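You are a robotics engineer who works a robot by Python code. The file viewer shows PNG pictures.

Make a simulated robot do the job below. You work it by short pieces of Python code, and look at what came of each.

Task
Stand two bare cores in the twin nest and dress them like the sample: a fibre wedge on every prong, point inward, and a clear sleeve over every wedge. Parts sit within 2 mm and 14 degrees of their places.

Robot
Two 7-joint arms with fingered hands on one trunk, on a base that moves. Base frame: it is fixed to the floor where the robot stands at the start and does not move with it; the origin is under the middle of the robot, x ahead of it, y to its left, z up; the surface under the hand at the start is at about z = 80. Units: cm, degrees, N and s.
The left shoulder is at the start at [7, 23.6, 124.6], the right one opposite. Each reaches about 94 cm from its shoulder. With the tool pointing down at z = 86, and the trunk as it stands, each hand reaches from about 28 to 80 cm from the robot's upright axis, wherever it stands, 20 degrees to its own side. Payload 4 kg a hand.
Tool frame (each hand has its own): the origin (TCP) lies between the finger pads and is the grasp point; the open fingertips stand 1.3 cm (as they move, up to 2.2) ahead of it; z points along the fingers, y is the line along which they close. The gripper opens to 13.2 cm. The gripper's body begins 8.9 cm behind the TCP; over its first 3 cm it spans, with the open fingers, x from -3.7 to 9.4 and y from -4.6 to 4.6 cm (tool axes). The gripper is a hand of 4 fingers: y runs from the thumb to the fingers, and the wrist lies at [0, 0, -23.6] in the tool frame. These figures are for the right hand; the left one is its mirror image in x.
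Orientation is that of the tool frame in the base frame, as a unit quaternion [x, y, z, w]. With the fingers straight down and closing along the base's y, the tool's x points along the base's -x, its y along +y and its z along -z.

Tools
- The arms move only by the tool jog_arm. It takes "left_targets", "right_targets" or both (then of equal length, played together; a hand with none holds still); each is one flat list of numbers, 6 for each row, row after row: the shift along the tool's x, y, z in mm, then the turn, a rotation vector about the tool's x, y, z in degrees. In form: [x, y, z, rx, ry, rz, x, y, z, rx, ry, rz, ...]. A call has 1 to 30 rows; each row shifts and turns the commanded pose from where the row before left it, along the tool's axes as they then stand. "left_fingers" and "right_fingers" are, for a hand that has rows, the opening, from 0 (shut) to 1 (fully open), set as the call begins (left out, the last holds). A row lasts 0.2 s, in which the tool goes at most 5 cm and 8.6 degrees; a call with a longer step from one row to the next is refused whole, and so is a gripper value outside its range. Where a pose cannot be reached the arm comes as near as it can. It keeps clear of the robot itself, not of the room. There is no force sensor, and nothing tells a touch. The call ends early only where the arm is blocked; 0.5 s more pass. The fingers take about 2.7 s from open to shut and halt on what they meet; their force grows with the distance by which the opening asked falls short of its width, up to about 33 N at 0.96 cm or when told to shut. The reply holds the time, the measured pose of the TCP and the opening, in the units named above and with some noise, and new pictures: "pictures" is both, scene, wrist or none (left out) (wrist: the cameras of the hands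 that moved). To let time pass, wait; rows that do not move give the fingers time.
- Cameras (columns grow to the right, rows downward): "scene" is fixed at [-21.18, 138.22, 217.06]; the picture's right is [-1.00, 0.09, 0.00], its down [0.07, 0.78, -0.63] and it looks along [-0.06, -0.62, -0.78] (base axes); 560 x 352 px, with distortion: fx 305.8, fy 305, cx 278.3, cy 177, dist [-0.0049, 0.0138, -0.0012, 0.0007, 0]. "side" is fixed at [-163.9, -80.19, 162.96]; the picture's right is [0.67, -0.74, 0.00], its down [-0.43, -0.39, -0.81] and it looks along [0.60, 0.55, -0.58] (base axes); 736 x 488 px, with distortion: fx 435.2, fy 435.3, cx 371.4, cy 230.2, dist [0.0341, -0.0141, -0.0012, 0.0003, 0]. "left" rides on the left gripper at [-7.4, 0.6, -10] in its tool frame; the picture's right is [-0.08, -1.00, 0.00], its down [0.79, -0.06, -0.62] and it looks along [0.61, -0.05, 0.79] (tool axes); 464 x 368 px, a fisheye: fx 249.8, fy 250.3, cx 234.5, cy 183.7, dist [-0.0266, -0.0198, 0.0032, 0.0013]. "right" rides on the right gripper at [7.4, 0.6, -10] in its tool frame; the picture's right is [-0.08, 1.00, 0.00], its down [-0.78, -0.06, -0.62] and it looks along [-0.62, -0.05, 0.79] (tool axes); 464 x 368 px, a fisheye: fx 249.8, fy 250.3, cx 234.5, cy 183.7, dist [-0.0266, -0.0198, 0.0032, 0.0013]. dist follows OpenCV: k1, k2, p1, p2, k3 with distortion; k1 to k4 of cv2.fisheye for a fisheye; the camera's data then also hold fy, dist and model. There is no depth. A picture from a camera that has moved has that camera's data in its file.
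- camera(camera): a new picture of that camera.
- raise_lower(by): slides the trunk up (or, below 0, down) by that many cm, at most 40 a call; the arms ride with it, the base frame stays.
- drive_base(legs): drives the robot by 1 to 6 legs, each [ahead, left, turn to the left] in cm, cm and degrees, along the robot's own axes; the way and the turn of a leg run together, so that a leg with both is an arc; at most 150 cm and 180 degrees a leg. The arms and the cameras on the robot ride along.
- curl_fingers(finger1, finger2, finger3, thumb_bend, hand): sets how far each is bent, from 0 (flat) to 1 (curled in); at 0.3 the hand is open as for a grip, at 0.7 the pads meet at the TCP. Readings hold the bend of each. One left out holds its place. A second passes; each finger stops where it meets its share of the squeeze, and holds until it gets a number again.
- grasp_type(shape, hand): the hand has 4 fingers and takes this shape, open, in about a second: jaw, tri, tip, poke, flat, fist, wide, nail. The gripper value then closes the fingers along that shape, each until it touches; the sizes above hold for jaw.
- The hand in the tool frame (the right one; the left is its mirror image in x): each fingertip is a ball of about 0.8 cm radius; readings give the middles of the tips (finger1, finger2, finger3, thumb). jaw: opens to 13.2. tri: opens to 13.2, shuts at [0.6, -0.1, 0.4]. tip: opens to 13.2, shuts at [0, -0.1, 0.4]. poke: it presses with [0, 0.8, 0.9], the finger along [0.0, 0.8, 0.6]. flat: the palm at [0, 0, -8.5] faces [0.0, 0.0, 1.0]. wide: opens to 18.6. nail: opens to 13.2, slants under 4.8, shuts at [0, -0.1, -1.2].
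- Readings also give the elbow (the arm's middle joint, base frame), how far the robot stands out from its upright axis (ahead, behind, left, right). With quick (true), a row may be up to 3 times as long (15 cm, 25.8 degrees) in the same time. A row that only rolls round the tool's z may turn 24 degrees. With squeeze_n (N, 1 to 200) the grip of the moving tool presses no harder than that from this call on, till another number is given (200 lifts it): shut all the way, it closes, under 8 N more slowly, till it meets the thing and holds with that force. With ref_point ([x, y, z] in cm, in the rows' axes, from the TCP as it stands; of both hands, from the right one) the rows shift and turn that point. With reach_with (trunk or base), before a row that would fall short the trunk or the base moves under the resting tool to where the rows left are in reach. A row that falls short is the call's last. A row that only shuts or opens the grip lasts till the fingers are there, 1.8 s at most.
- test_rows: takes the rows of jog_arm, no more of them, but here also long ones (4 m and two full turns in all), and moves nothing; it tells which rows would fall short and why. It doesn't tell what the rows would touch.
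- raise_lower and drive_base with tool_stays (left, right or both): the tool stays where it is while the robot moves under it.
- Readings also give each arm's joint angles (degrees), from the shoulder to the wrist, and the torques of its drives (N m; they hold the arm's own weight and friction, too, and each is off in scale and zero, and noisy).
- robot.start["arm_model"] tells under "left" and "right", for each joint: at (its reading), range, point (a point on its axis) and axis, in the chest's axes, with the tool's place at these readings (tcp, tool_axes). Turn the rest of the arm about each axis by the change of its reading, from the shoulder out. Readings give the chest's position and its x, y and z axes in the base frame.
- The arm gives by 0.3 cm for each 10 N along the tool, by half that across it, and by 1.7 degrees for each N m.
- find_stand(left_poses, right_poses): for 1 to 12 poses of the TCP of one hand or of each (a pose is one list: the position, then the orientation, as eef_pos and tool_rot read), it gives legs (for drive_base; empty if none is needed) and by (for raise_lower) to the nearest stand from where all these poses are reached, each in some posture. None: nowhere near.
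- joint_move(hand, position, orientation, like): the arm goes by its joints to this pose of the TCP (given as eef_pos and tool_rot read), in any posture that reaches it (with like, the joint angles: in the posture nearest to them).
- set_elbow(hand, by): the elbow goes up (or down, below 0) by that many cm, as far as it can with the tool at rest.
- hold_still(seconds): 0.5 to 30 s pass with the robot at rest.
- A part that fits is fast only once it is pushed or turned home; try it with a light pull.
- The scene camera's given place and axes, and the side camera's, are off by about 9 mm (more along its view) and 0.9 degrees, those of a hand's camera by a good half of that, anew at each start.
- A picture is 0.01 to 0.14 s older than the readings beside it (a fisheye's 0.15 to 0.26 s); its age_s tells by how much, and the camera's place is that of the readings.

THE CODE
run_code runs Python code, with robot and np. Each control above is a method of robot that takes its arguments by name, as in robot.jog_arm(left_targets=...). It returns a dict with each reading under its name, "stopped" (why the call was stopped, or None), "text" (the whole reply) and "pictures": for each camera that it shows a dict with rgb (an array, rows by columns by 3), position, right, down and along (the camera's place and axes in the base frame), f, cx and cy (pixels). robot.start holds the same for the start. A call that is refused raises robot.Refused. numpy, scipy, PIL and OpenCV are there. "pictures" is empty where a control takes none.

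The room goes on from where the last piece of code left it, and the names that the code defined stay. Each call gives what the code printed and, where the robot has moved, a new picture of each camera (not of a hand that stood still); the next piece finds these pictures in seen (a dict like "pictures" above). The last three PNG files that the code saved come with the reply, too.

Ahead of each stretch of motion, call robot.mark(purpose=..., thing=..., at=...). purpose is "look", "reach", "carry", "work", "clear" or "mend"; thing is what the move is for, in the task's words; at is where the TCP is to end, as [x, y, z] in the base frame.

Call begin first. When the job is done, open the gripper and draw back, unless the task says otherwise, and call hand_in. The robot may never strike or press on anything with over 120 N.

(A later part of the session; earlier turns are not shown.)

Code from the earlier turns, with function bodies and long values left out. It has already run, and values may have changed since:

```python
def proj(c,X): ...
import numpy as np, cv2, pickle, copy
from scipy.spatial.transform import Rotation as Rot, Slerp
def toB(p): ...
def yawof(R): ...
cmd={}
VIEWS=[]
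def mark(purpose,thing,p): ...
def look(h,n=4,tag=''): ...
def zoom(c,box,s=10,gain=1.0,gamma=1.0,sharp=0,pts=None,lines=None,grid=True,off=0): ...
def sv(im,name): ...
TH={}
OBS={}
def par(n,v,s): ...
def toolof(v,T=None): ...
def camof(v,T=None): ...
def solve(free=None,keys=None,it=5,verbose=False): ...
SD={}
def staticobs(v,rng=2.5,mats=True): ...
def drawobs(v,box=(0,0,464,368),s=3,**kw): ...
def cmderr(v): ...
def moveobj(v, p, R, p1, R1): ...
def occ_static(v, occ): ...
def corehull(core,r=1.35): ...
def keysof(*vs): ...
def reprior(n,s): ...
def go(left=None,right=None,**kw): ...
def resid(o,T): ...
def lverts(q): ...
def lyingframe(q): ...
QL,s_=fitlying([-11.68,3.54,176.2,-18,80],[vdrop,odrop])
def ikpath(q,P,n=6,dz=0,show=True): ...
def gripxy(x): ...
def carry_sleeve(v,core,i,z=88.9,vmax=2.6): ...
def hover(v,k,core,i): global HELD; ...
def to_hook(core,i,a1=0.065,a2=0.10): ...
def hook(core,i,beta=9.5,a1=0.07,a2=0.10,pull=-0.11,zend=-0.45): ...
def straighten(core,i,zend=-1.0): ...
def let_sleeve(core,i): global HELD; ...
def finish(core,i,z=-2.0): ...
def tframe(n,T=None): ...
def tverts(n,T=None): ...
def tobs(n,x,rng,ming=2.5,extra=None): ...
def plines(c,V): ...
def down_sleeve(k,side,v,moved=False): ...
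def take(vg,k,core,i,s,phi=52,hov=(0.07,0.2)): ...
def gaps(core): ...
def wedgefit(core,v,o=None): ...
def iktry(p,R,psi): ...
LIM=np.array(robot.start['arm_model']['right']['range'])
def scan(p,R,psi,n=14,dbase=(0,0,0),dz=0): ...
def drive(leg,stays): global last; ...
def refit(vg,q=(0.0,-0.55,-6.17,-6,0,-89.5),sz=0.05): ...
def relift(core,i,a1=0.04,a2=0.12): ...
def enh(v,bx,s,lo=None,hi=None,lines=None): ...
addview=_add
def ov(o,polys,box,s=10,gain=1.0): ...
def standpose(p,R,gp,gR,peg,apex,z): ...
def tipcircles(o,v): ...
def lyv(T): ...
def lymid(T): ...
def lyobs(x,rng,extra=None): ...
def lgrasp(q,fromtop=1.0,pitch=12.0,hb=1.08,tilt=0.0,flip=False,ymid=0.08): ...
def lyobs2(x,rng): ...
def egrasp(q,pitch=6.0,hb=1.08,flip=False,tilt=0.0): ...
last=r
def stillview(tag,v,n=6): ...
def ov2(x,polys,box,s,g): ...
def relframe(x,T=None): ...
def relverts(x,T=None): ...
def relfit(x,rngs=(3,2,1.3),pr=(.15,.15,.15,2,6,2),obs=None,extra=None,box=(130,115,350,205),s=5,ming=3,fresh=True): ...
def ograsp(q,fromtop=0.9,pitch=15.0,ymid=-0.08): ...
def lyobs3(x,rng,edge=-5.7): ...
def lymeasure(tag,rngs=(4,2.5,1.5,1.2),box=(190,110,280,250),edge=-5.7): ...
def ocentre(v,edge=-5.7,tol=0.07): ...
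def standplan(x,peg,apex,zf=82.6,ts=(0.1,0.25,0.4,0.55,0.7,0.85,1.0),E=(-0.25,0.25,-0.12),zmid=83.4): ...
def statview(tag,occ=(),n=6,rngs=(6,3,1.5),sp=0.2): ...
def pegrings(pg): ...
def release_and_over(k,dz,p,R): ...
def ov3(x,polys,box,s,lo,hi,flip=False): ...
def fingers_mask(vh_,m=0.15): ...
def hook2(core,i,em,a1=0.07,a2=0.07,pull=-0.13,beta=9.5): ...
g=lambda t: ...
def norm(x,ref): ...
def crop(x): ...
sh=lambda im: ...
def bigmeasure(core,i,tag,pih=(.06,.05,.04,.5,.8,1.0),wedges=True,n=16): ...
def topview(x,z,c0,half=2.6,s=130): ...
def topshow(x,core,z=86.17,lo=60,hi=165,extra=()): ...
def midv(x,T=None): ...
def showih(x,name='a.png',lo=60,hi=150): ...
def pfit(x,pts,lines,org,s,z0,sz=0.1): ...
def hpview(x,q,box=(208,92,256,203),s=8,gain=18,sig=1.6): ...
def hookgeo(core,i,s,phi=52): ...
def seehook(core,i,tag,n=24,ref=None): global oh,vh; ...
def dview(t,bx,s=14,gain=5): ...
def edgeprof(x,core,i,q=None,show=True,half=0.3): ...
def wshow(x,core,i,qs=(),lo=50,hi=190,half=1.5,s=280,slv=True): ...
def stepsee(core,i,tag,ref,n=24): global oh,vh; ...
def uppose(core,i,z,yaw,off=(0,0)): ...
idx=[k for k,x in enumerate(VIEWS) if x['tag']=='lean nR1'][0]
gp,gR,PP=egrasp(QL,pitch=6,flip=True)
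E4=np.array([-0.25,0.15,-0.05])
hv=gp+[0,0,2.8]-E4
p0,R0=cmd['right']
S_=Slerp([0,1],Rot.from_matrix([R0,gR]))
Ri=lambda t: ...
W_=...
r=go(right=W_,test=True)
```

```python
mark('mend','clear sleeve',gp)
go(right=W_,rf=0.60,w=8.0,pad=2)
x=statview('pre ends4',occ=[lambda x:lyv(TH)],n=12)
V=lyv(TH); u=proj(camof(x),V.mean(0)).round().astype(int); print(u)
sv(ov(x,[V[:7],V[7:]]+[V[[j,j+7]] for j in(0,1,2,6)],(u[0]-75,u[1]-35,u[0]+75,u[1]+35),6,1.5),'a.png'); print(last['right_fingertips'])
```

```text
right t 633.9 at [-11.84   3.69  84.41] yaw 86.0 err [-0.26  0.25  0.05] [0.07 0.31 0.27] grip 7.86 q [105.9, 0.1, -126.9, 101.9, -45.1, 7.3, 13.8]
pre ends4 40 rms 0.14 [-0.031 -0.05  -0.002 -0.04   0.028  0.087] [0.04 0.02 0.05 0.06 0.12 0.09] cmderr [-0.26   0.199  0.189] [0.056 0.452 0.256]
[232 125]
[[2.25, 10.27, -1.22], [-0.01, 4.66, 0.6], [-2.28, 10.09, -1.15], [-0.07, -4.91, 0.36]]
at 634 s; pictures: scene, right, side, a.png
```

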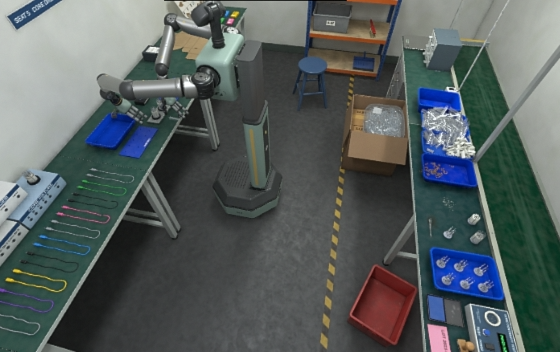

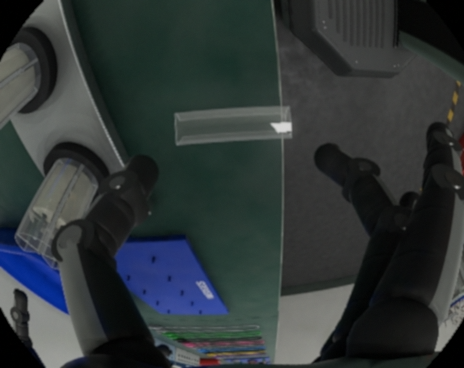

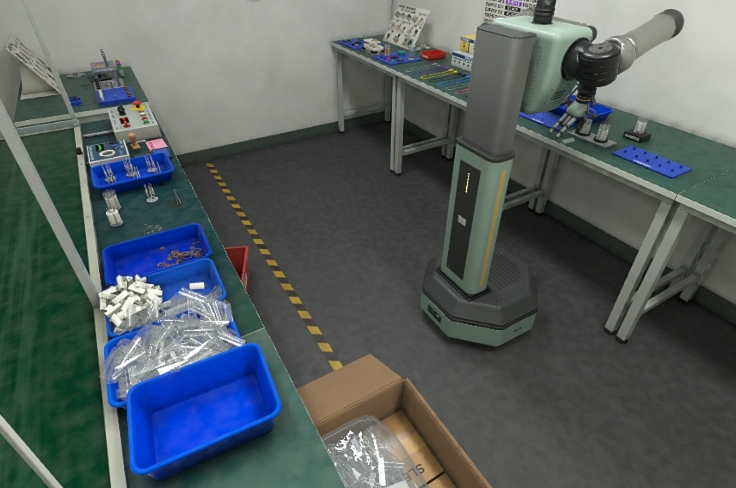

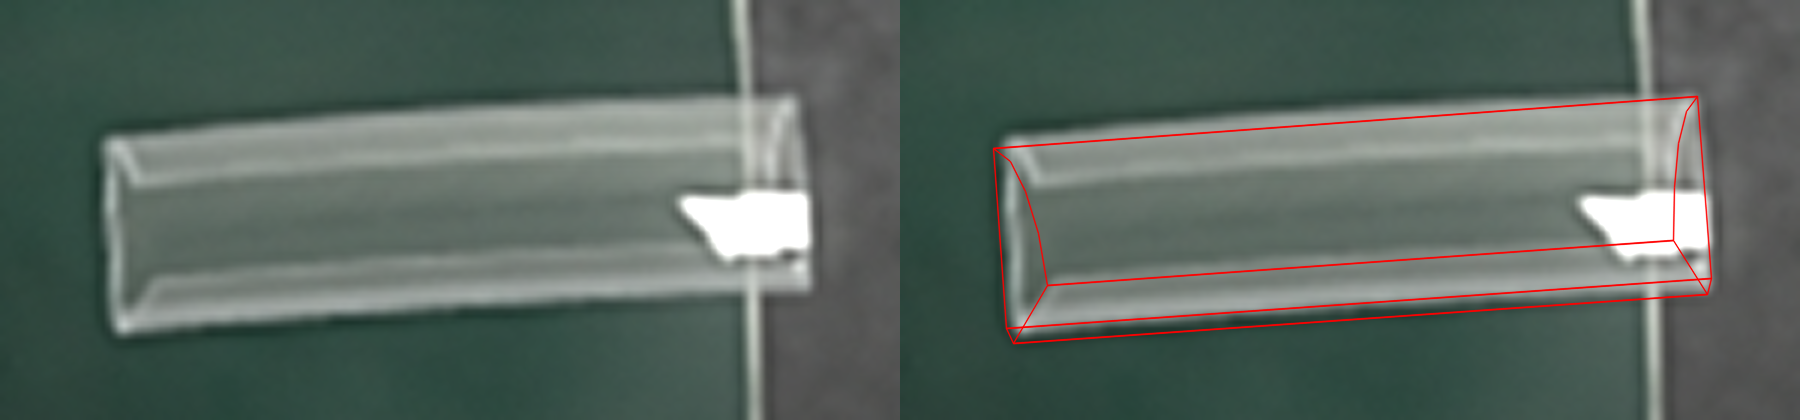

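```python
par('ly',np.array(QL,float),[.3,.3,4,5,0.12]); vn='v%d'%x['id']
for rng in(3,2,1.3):
    staticobs(x,min(rng,2)); [OBS.pop((x['id'],kk),None) for kk in('rL1','rR1')]; occ_static(x,[lyv(TH),corehull('nR',2.05),corehull('nL',2.05)]); n=lyobs3(x,rng,edge=-14.7); solve([vn,'ly'],keysof(x))
print(TH['ly'],SD['ly'].round(2),TH[vn].round(2),n,cmderr(x)); D=drawobs(x,(u[0]-75,u[1]-35,u[0]+75,u[1]+35),9,gain=1.4,sharp=1)
for kk in keysof(x): OBS.pop(kk)
V=lyv(TH)
def curve(a,b,n=12): return a+(b-a)*np.linspace(0,1,n)[:,None]
L=[proj(camof(x),np.vstack([V[:7],V[:1]])),proj(camof(x),np.vstack([V[7:],V[7:8]]))]+[proj(camof(x),curve(V[j],V[j+7])) for j in range(7)]
sv(np.vstack([D,zoom(x,(u[0]-75,u[1]-35,u[0]+75,u[1]+35),9,gain=1.4,sharp=1,lines=L,grid=False)]),'a.png'); xpre=x
```

```text
[-11.858   3.544 174.94  -28.183  79.67 ] [0.04 0.02 0.13 0.65 0.04] [-0.05 -0.05  0.05 -0.07  0.13  0.07] 186 (array([-0.284,  0.194,  0.241]), array([0.023, 0.555, 0.241]))
at 634 s; pictures: a.png
```

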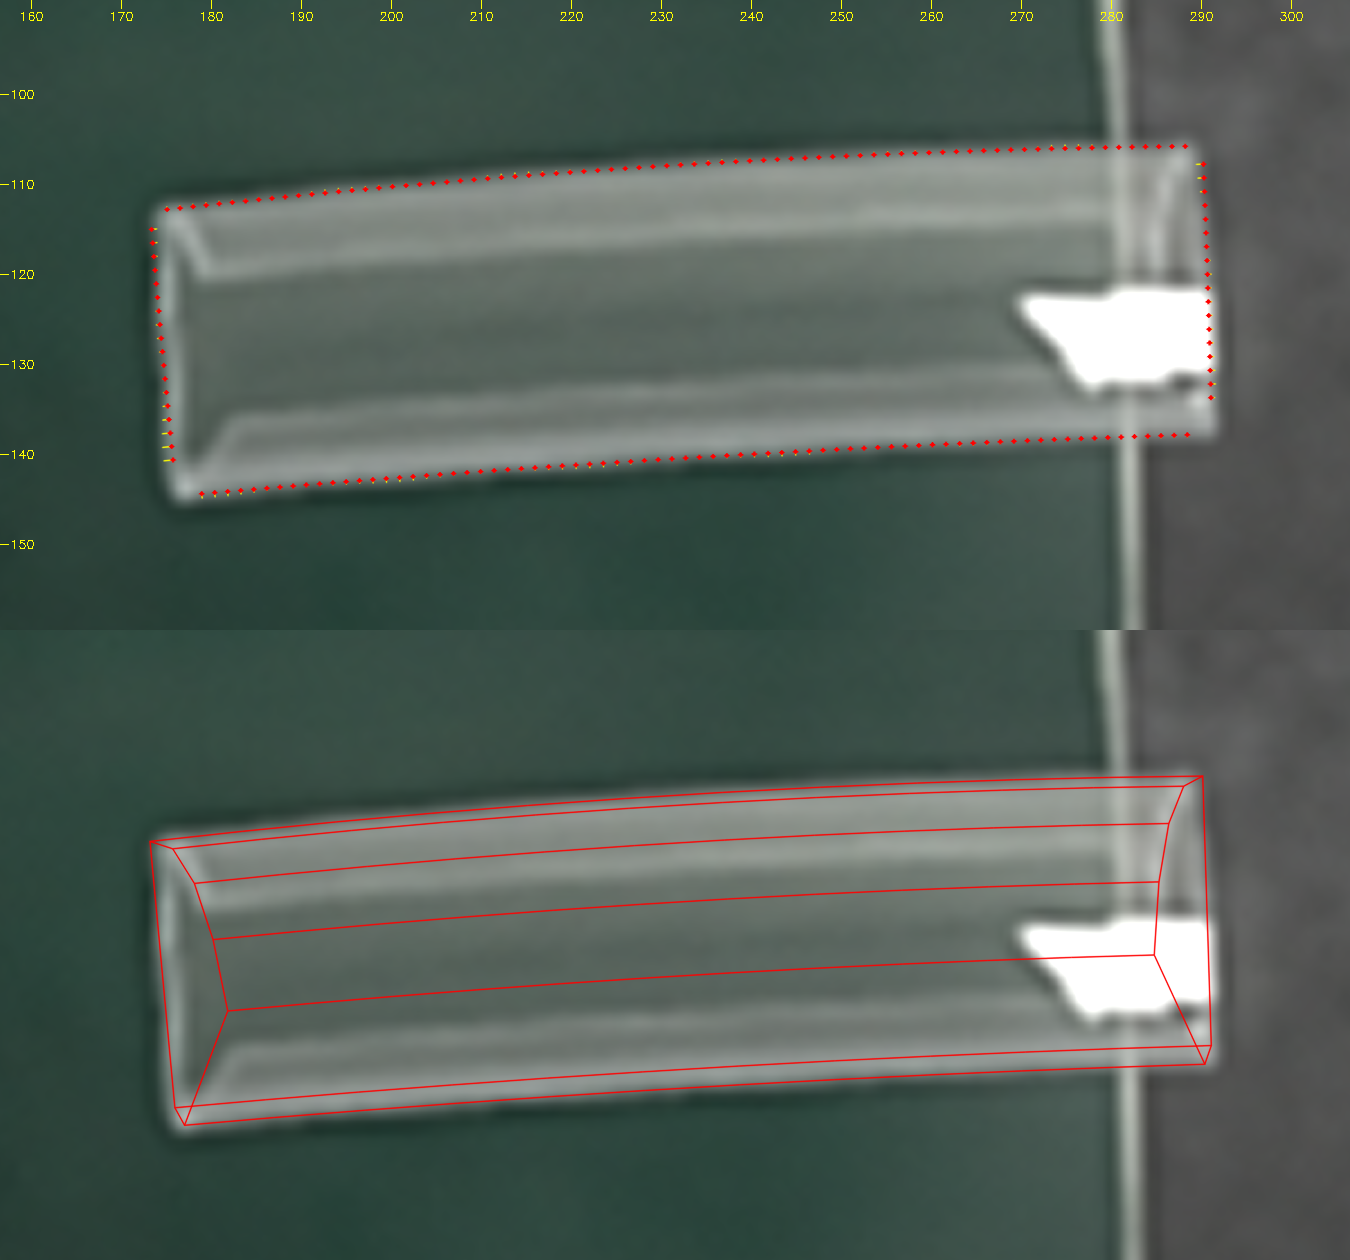

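```python
x=xpre; par('ly',np.r_[TH['ly'][:3],-19.5,79.85],[.3,.3,4,0.15,0.12]); vn='v%d'%x['id']
for rng in(2,1.5):
    staticobs(x,min(rng,2)); [OBS.pop((x['id'],kk),None) for kk in('rL1','rR1')]; occ_static(x,[lyv(TH),corehull('nR',2.05),corehull('nL',2.05)]); n=lyobs3(x,rng,edge=-14.7); solve([vn,'ly'],keysof(x))
for kk in keysof(x): OBS.pop(kk)
print(TH['ly'],SD['ly'].round(2),cmderr(x))
gp,gR,PP=egrasp(TH['ly'],pitch=6,hb=1.12,flip=True); print(gp,yawof(gR),PP)
pt,Rt=toolof(x); print('tips now',[(pt+Rt@np.array(t_)).round(2) for t_ in np.array(last['right_fingertips'])[[1,3]]],'ends',lyv(TH)[:7].mean(0),lyv(TH)[7:].mean(0))
```

```text
[-11.827   3.648 174.991 -19.526  79.743] [0.03 0.02 0.13 0.15 0.04] (array([-0.267,  0.197,  0.212]), array([0.047, 0.51 , 0.251]))
[-11.872   3.707  81.321] 84.99089083210379 [-11.818   3.75   80.863]
tips now [array([-16.5 ,   4.03,  84.02]), array([-6.94,  3.4 , 84.18])] ends [-8.491  3.285 80.376] [-15.176   3.871  80.376]
at 634 s; pictures: none, as the robot has not moved
```

```python
a,b=moveobj(x,*toolof(x),gp,gR); mark('mend','clear sleeve',gp)
go(right=[(a+[0,0,1.2],b,0.9),(a,b,0.45)],ease=False,pad=2)
def lym(tag,edge,n=8):
    x=look('right',n,tag=tag); addview(x,0.15,0.12); vn='v%d'%x['id']
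    for rng in(4,2.5,1.5,1.2):
        staticobs(x,min(rng,3)); [OBS.pop((x['id'],kk),None) for kk in('rL1','rR1')]; occ_static(x,[lyv(TH),corehull('nR',2.05),corehull('nL',2.05)]); lyobs3(x,rng,edge); solve([vn],keysof(x))
    rr=np.concatenate([resid(OBS[kk],TH) for kk in keysof(x)]); print(tag,len(rr),'rms %.2f'%np.sqrt(np.minimum(rr**2,2).mean()),TH[vn],SD[vn].round(2),'cmderr',*cmderr(x))
    u=proj(camof(x),lyv(TH).mean(0)).round().astype(int); sv(drawobs(x,(u[0]-115,u[1]-40,u[0]+115,u[1]+50),6,gain=1.5,sharp=1),'a.png')
    for kk in keysof(x): OBS.pop(kk)
    return x
x=lym('at ends4',-14.7); pt,Rt=toolof(x); print('off in tool',((PP-pt)@Rt-[0,-0.05,0.46]).round(2),'tips',[(pt+Rt@np.array(t_)).round(2) for t_ in np.array(last['right_fingertips'])[[1,3]]],last['right_joint torques'])
```

```text
right t 635.9 at [-11.84   3.72  81.21] yaw 84.9 err [-0.24  0.21  0.1 ] [0.02 0.38 0.19] grip 7.9 q [101.9, -1.2, -128.6, 99.5, -44.2, 4.1, 13.5]
at ends4 244 rms 0.15 [ 0.006 -0.115 -0.065 -0.125 -0.076 -0.049] [0.   0.01 0.01 0.09 0.06 0.05] cmderr [-0.283  0.178  0.187] [-0.008  0.32   0.061]
off in tool [-0.02 -0.01 -0.02] tips [array([-16.52,   4.18,  80.68]), array([-6.99,  3.35, 80.96])] [25.66, 0.77, 6.75, -1.66, 0.44, -0.06, 0.06]
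at 636 s; pictures: scene, right, side, a.png
```

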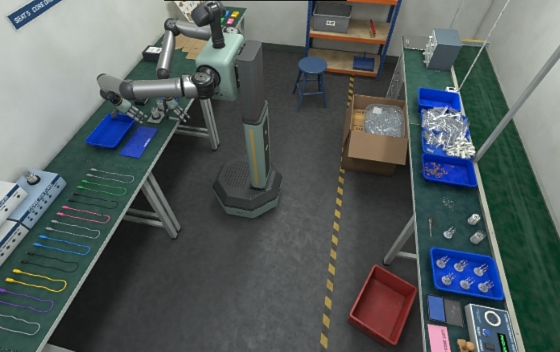

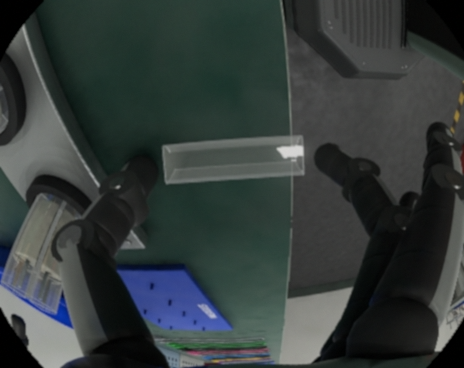

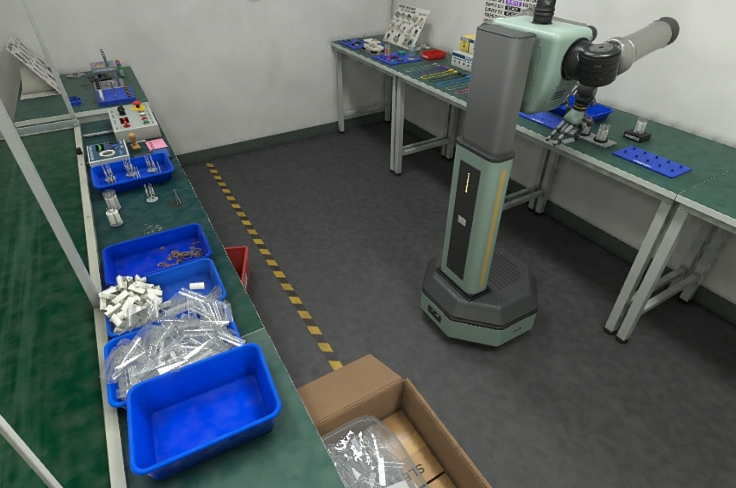

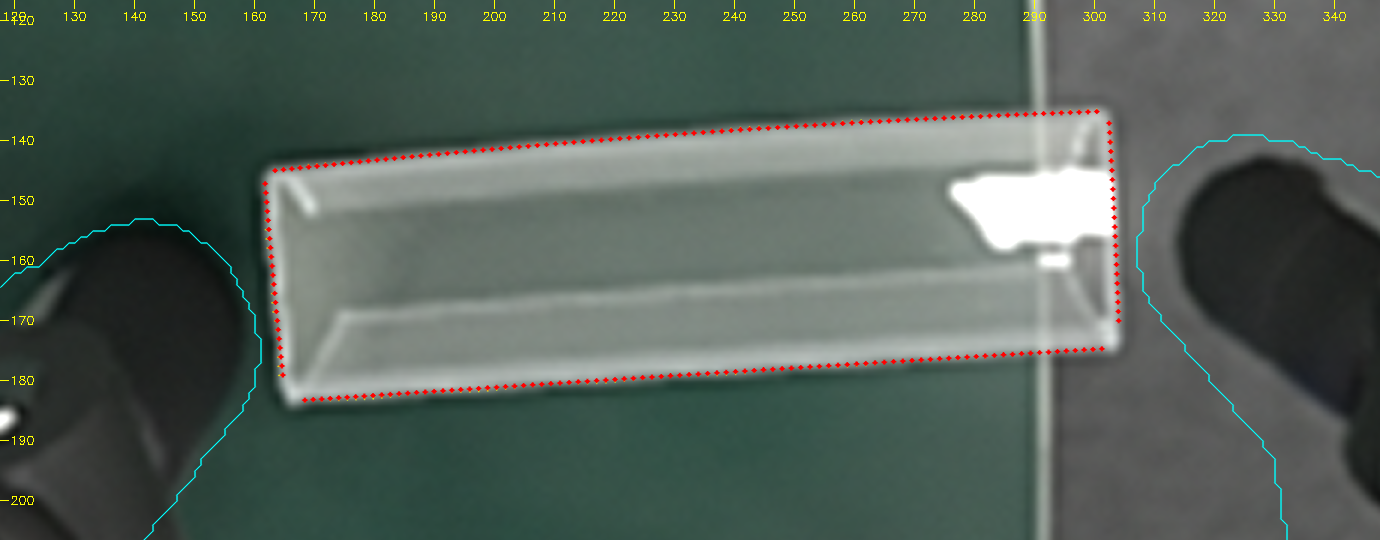

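```python
mark('mend','clear sleeve',cmd['right'][0])
go(right=[cmd['right']],rf=0.0,squeeze_n=2.5,pad=3); print(last['right_grip_width'],last['right_fingertips'])
xg=stillview('grip ends4',x); p,R=lyingframe(TH['ly']); pt,Rt=toolof(xg); REL=((p-pt)@Rt,Rt.T@R)
relfit(xg,pr=(.2,.3,.2,4,6,4),box=(130,115,350,205)); print(relverts(xg)[:,2].min())
```

```text
right t 638.1 at [-11.81   3.77  81.23] yaw 85.0 err [-0.2   0.26  0.12] [0.02 0.37 0.29] grip 6.07 q [101.9, -1.2, -128.6, 99.5, -44.1, 4.0, 13.5]
6.07 [[2.32, 9.41, -0.47], [-0.01, 3.39, 0.5], [-2.31, 9.73, -0.79], [0.02, -4.39, 0.46]]
rel [-0.08  0.04  0.14 12.14  8.82  9.82] [0.11 0.06 0.13 0.53 2.66 0.45] 155 rms 0.46
78.82062083122119
at 638 s; pictures: scene, right, side, g.png
```

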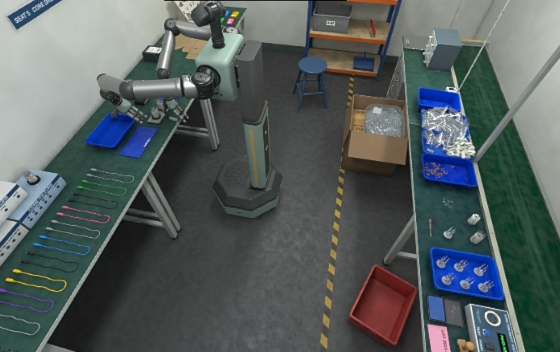

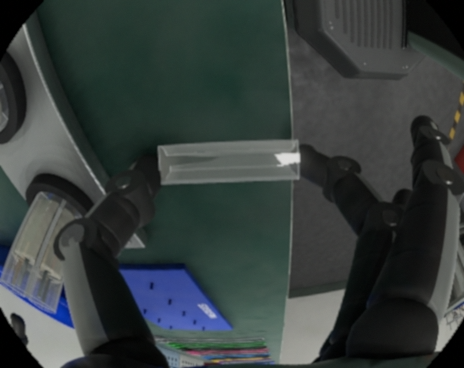

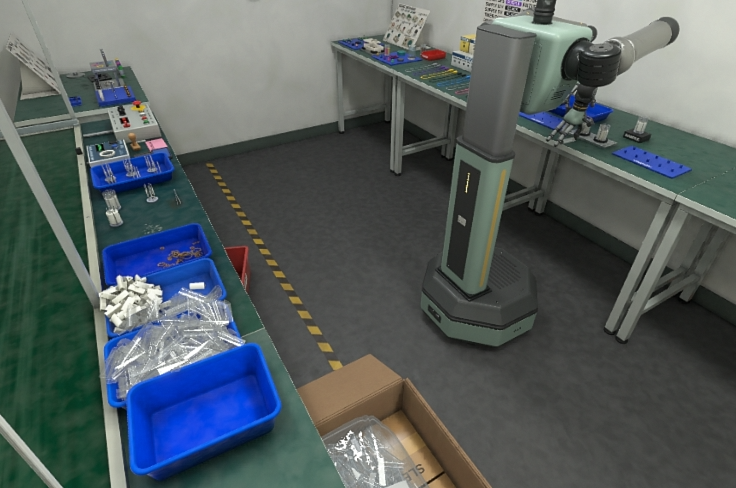

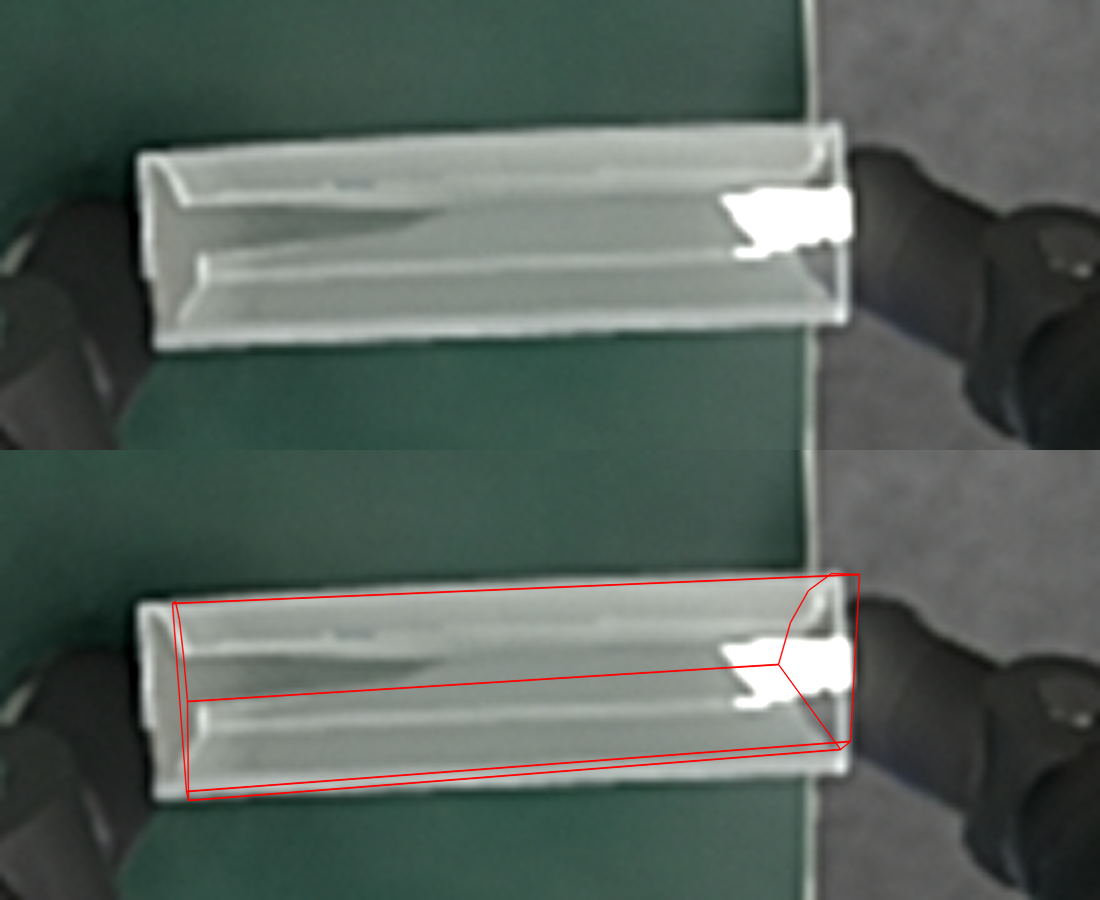

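```python
REL=((p-pt)@Rt+[0,-0.27,-0.08],Rt.T@R)
relfit(xg,rngs=(3,2,1.3),pr=(.15,.04,.1,1.2,5,2),box=(130,115,350,205)); V=relverts(xg); print(V[:7,2].min(),V[7:,2].min()); pr_,Rr_=relframe(xg); print(pr_,Rr_.round(2))
```

```text
rel [-0.09  0.02  0.02 -0.39 -1.18  1.71] [0.05 0.03 0.04 0.4  1.95 0.25] 179 rms 0.14
79.69433630967528 79.76218856968292
[-8.236  3.322 80.613] [[ 0.05  0.11 -0.99]
 [ 0.31  0.94  0.12]
 [ 0.95 -0.31  0.01]]
at 638 s; pictures: g.png
```

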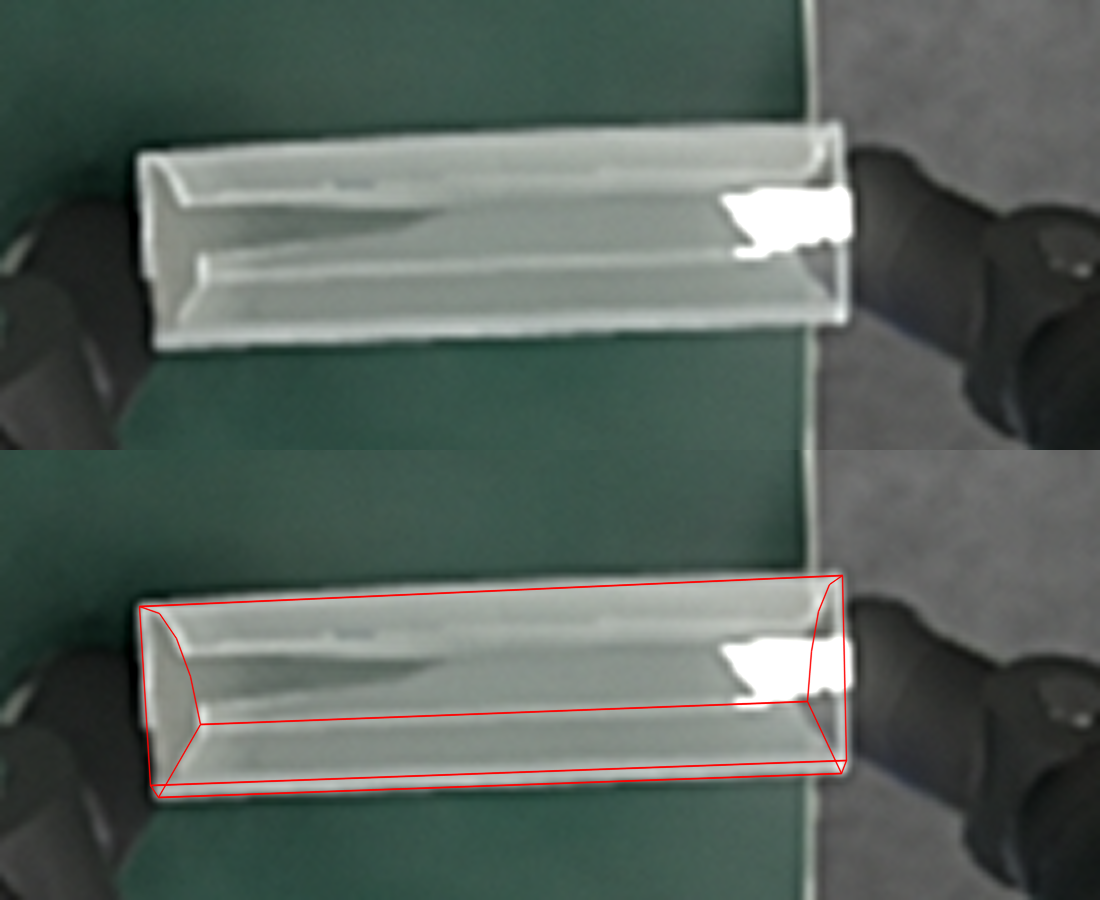

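```python
QM=np.array([-4.2,-24.8,180.0,-19.0,80.69]); p1,R1=lyingframe(QM); a,b=moveobj(xg,*relframe(xg),p1+[0,0,1.0],R1); a=a+cmderr(xg)[0]-np.array([-0.25,0.3,0.0]); print(a,yawof(b),b[:,2])
p0,R0=cmd['right']; S_=Slerp([0,1],Rot.from_matrix([R0,b])); Ri=lambda t:S_(t).as_matrix()
W_=[(p0+[0,0,0.8],R0,0.5),(p0+[0.1,-0.5,2.3],R0,1.0),(np.array([-11.3,0.0,84.3]),Ri(0.1),1.8),(np.array([-11.0,-8.0,84.6]),Ri(0.4),2.6),(np.array([-9.0,-16.0,84.7]),Ri(0.7),2.6),(np.array([-5.6,-22.6,84.6]),Ri(0.95),2.2),(a+[-0.2,0.3,0.8],b,1.2),(a,b,0.6)]
r=go(right=W_,test=True); t=(r['text'] if isinstance(r,dict) else r); print(t[:200]); assert 'every row is in reach' in t
mark('mend','clear sleeve',a-[0,0,1.0]); go(right=W_,w=6,pad=2)
xm=statview('over mat4',occ=[relverts],n=8); relfit(xm,pr=(.06,.04,.06,1,5,1),fresh=False); V=relverts(xm); print(V[:7,2].min(),V[7:,2].min(),relframe(xm)[0],relframe(xm)[1].round(2),last['right_grip_width'])
```

```text
[ -4.272 -25.153  83.158] 91.41299352447504 [ 0.016  0.093 -0.996]
every row is in reach
right fingertips at the last pose, as now bent (base frame): [[21.7, -52.1, 83.3], [28.1, -51.4, 82.6], [22.6, -47.6, 84.0], [35.6, -53.5, 82.8]]
right t 643.3 at [ -4.2  -24.8   83.05] yaw 91.8 err [ 0.08  0.35 -0.11] [0.56 0.51 0.42] grip 5.99 q [98.3, 42.0, -123.6, 99.9, -56.2, 4.2, -35.7]
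over mat4 53 rms 0.17 [ 0.009  0.004  0.065  0.06  -0.037  0.172] [0.01 0.04 0.03 0.05 0.12 0.04] cmderr [-0.101  0.358 -0.177] [0.529 0.515 0.499]
rel [-0.14  0.05  0.    0.27 -3.99  1.73] [0.03 0.03 0.03 0.39 1.98 0.23] 178 rms 0.20
81.4733594727271 81.42369735211564 [ -0.737 -24.67   82.376] [[-0.01 -0.   -1.  ]
 [ 0.27  0.96 -0.01]
 [ 0.96 -0.27 -0.01]] 5.99
at 644 s; pictures: scene, right, side, g.png
```

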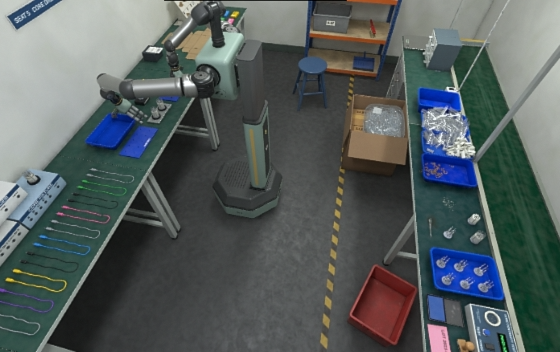

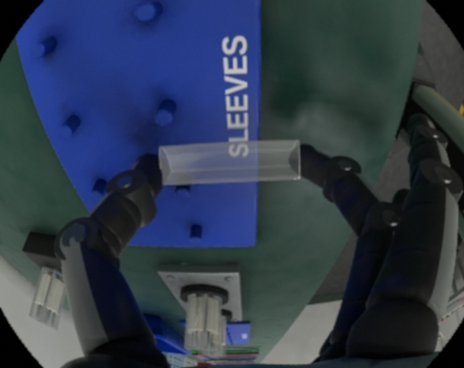

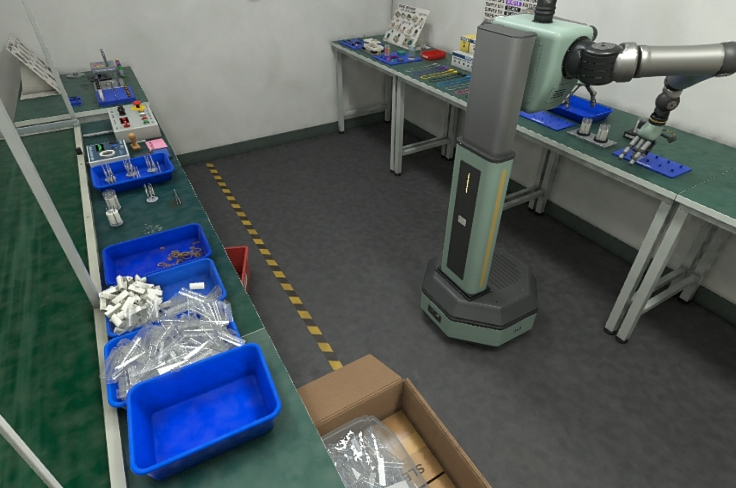

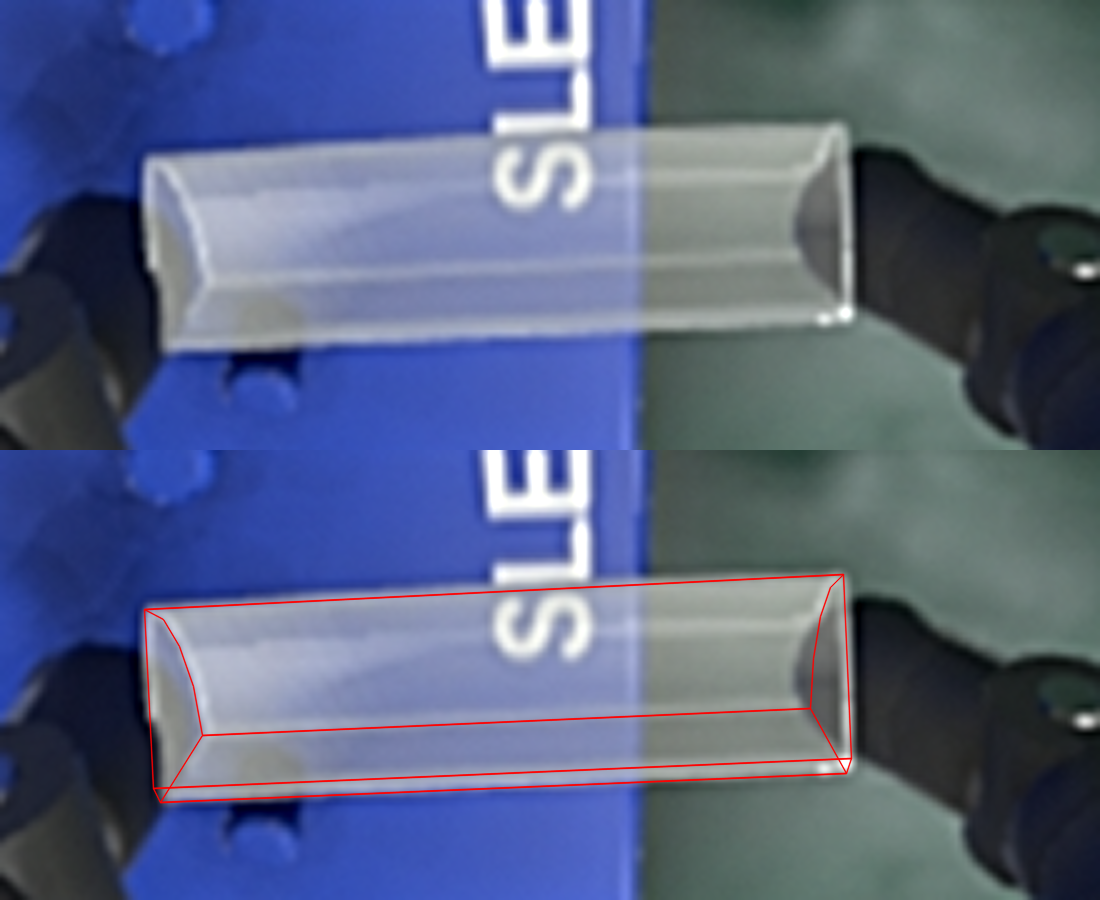

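```python
p0,R0=cmd['right']; pl,Rl=relframe(xm); mark('mend','clear sleeve',p0+[-0.15,-0.1,-0.78])
go(right=[(p0+[-0.15,-0.1,-0.78],R0,0.3)],ease=False,pad=2)
mark('clear','clear sleeve',p0+[0,0,2]); go(right=[cmd['right']],rf=0.58); p1,_=cmd['right']
go(right=[(p1+[0,0,0.8],R0,0.8),(p1+[0,0,2.6],R0,1.3)],ease=False,pad=2)
x=statview('laid4',n=8,occ=[lambda x:lverts(QM)]); par('ly',np.r_[-4.24,-24.8,180.5,-19,80.69],[.3,.3,4,1.0,0.06]); vn='v%d'%x['id']
for rng in(5,3,2,1.3):
    staticobs(x,min(rng,2)); [OBS.pop((x['id'],kk),None) for kk in('rL1','rR1')]; occ_static(x,[lyv(TH),corehull('nR',2.05),corehull('nL',2.05)]); n=lyobs3(x,rng); solve([vn,'ly'],keysof(x))
for kk in keysof(x): OBS.pop(kk)
print(TH['ly'],SD['ly'].round(2),n,cmderr(x)); V=lyv(TH); u=proj(camof(x),V.mean(0)).round().astype(int)
L=[proj(camof(x),np.vstack([V[:7],V[:1]])),proj(camof(x),np.vstack([V[7:],V[7:8]]))]+[proj(camof(x),curve(V[j],V[j+7])) for j in(0,1,2,6)]; bx=(u[0]-75,u[1]-30,u[0]+75,u[1]+30)
sv(np.vstack([zoom(x,bx,8,gain=1.3,sharp=1,grid=False),zoom(x,bx,8,gain=1.3,sharp=1,lines=L,grid=False)]),'a.png')
```

```text
right t 644.9 at [ -4.53 -25.03  82.2 ] yaw 91.8 err [-0.11  0.22 -0.18] [0.56 0.51 0.42] grip 5.99 q [97.5, 42.0, -123.9, 99.5, -55.5, 3.6, -36.2]
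right t 646.6 at [ -4.54 -25.03  82.21] yaw 91.8 err [-0.12  0.22 -0.17] [0.56 0.51 0.42] grip 7.76 q [97.5, 42.0, -123.9, 99.5, -55.5, 3.6, -36.2]
right t 647.8 at [ -4.5  -25.02  85.12] yaw 91.8 err [-0.08  0.23  0.14] [0.56 0.51 0.42] grip 7.76 q [101.8, 43.5, -122.6, 102.5, -59.1, 5.8, -34.8]
laid4 53 rms 0.15 [-0.024 -0.026 -0.032 -0.025  0.016  0.178] [0.01 0.04 0.03 0.05 0.12 0.04] cmderr [-0.13   0.303  0.002] [0.55  0.491 0.531]
[ -4.217 -24.897 181.489 -19.917  80.581] [0.01 0.04 0.1  0.79 0.03] 187 (array([-0.122,  0.274,  0.038]), array([0.523, 0.631, 0.54 ]))
at 648 s; pictures: scene, right, side, a.png
```

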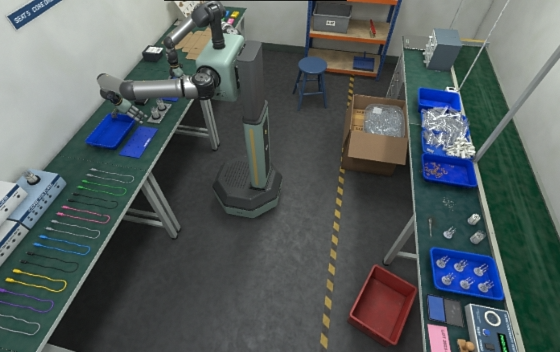

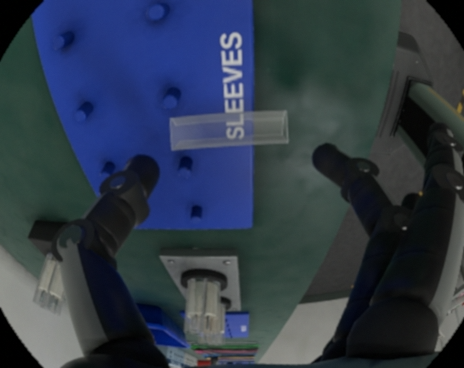

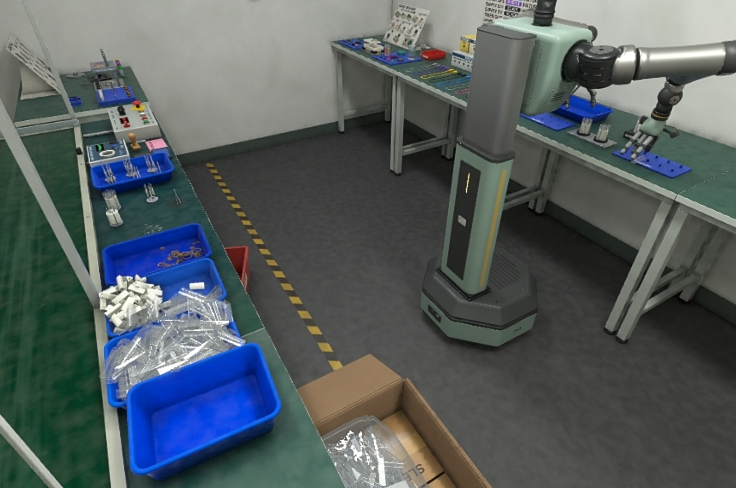

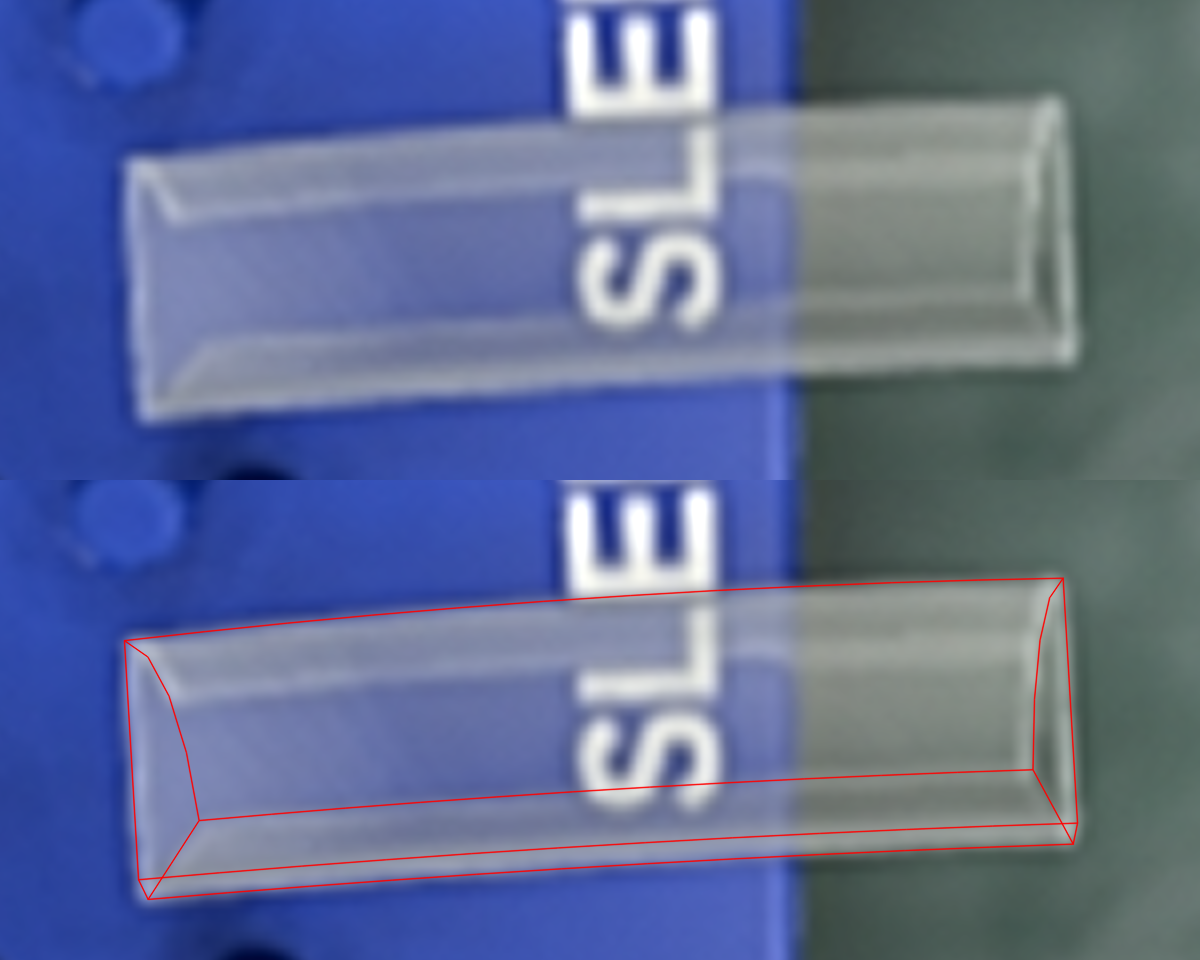

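```python
gp,gR,PP=ograsp(TH['ly']); hv=gp-2.9*gR[:,2]-np.array([-0.15,0.35,-0.15]); print(gp,hv,yawof(gR),gR[:,2])
p0,R0=cmd['right']; S_=Slerp([0,1],Rot.from_matrix([R0,gR])); Ri=lambda t:S_(t).as_matrix()
W_=[(0.5*(p0+hv)+[0,0,0.5],Ri(0.5),1.0),(hv,gR,1.0)]
r=go(right=W_,test=True); t=(r['text'] if isinstance(r,dict) else r); print(t[:200]); assert 'every row is in reach' in t
mark('mend','clear sleeve',gp); go(right=W_,rf=0.2,w=8,pad=3)
x=statview('pre over4',n=8,occ=[lambda x:lyv(TH)]); reprior('ly',[.08,.08,1,1.0,0.04]); vn='v%d'%x['id']
for rng in(3,2,1.3):
    staticobs(x,min(rng,2)); [OBS.pop((x['id'],kk),None) for kk in('rL1','rR1')]; occ_static(x,[lyv(TH),corehull('nR',2.05),corehull('nL',2.05)]); n=lyobs3(x,rng); solve([vn,'ly'],keysof(x))
for kk in keysof(x): OBS.pop(kk)
print(TH['ly'],SD['ly'].round(2),n,cmderr(x),last['right_fingertips'])
def lyshow(x,s=8,h=(45,65)):
    V=lyv(TH); u=proj(camof(x),V.mean(0)).round().astype(int)
    L=[proj(camof(x),np.vstack([V[:7],V[:1]])),proj(camof(x),np.vstack([V[7:],V[7:8]]))]+[proj(camof(x),curve(V[j],V[j+7])) for j in(0,1,2,6)]; bx=(u[0]-h[0],u[1]-h[1],u[0]+h[0],u[1]+h[1])
    sv(np.hstack([zoom(x,bx,s,gain=1.3,sharp=1,grid=False),zoom(x,bx,s,gain=1.3,sharp=1,lines=L,grid=False)]),'a.png')
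lyshow(x)
```

```text
width 1.86 tilt 15.2 corner 0.77 above the rest
[ -6.751 -25.328  82.016] [ -7.332 -26.433  84.869] 1.4890536353471433 [ 0.252  0.26  -0.932]
every row is in reach
right fingertips at the last pose, as now bent (base frame): [[28.3, -42.6, 88.3], [29.4, -48.4, 85.6], [32.5, -44.2, 89.3], [27.0, -57.1, 83.2]]
right t 651.1 at [ -7.39 -26.03  84.79] yaw 1.6 err [-0.06  0.4  -0.08] [0.27 0.29 0.21] grip 2.7 q [89.8, 64.7, -111.5, 117.7, -48.8, -10.8, 47.1]
pre over4 33 rms 0.16 [ 0.015  0.057 -0.012 -0.109  0.103 -0.097] [0.05 0.03 0.02 0.06 0.11 0.11] cmderr [-0.134  0.375 -0.147] [0.371 0.226 0.212]
[ -4.121 -24.941 181.188 -18.545  80.657] [0.04 0.03 0.12 0.37 0.02] 126 (array([-0.121,  0.382, -0.142]), array([0.361, 0.296, 0.214])) [[2.38, 10.07, -1.02], [-0.08, 2.13, 0.49], [-2.36, 10.2, -1.18], [-0.02, -2.3, 0.31]]
at 651 s; pictures: scene, right, side, a.png
```

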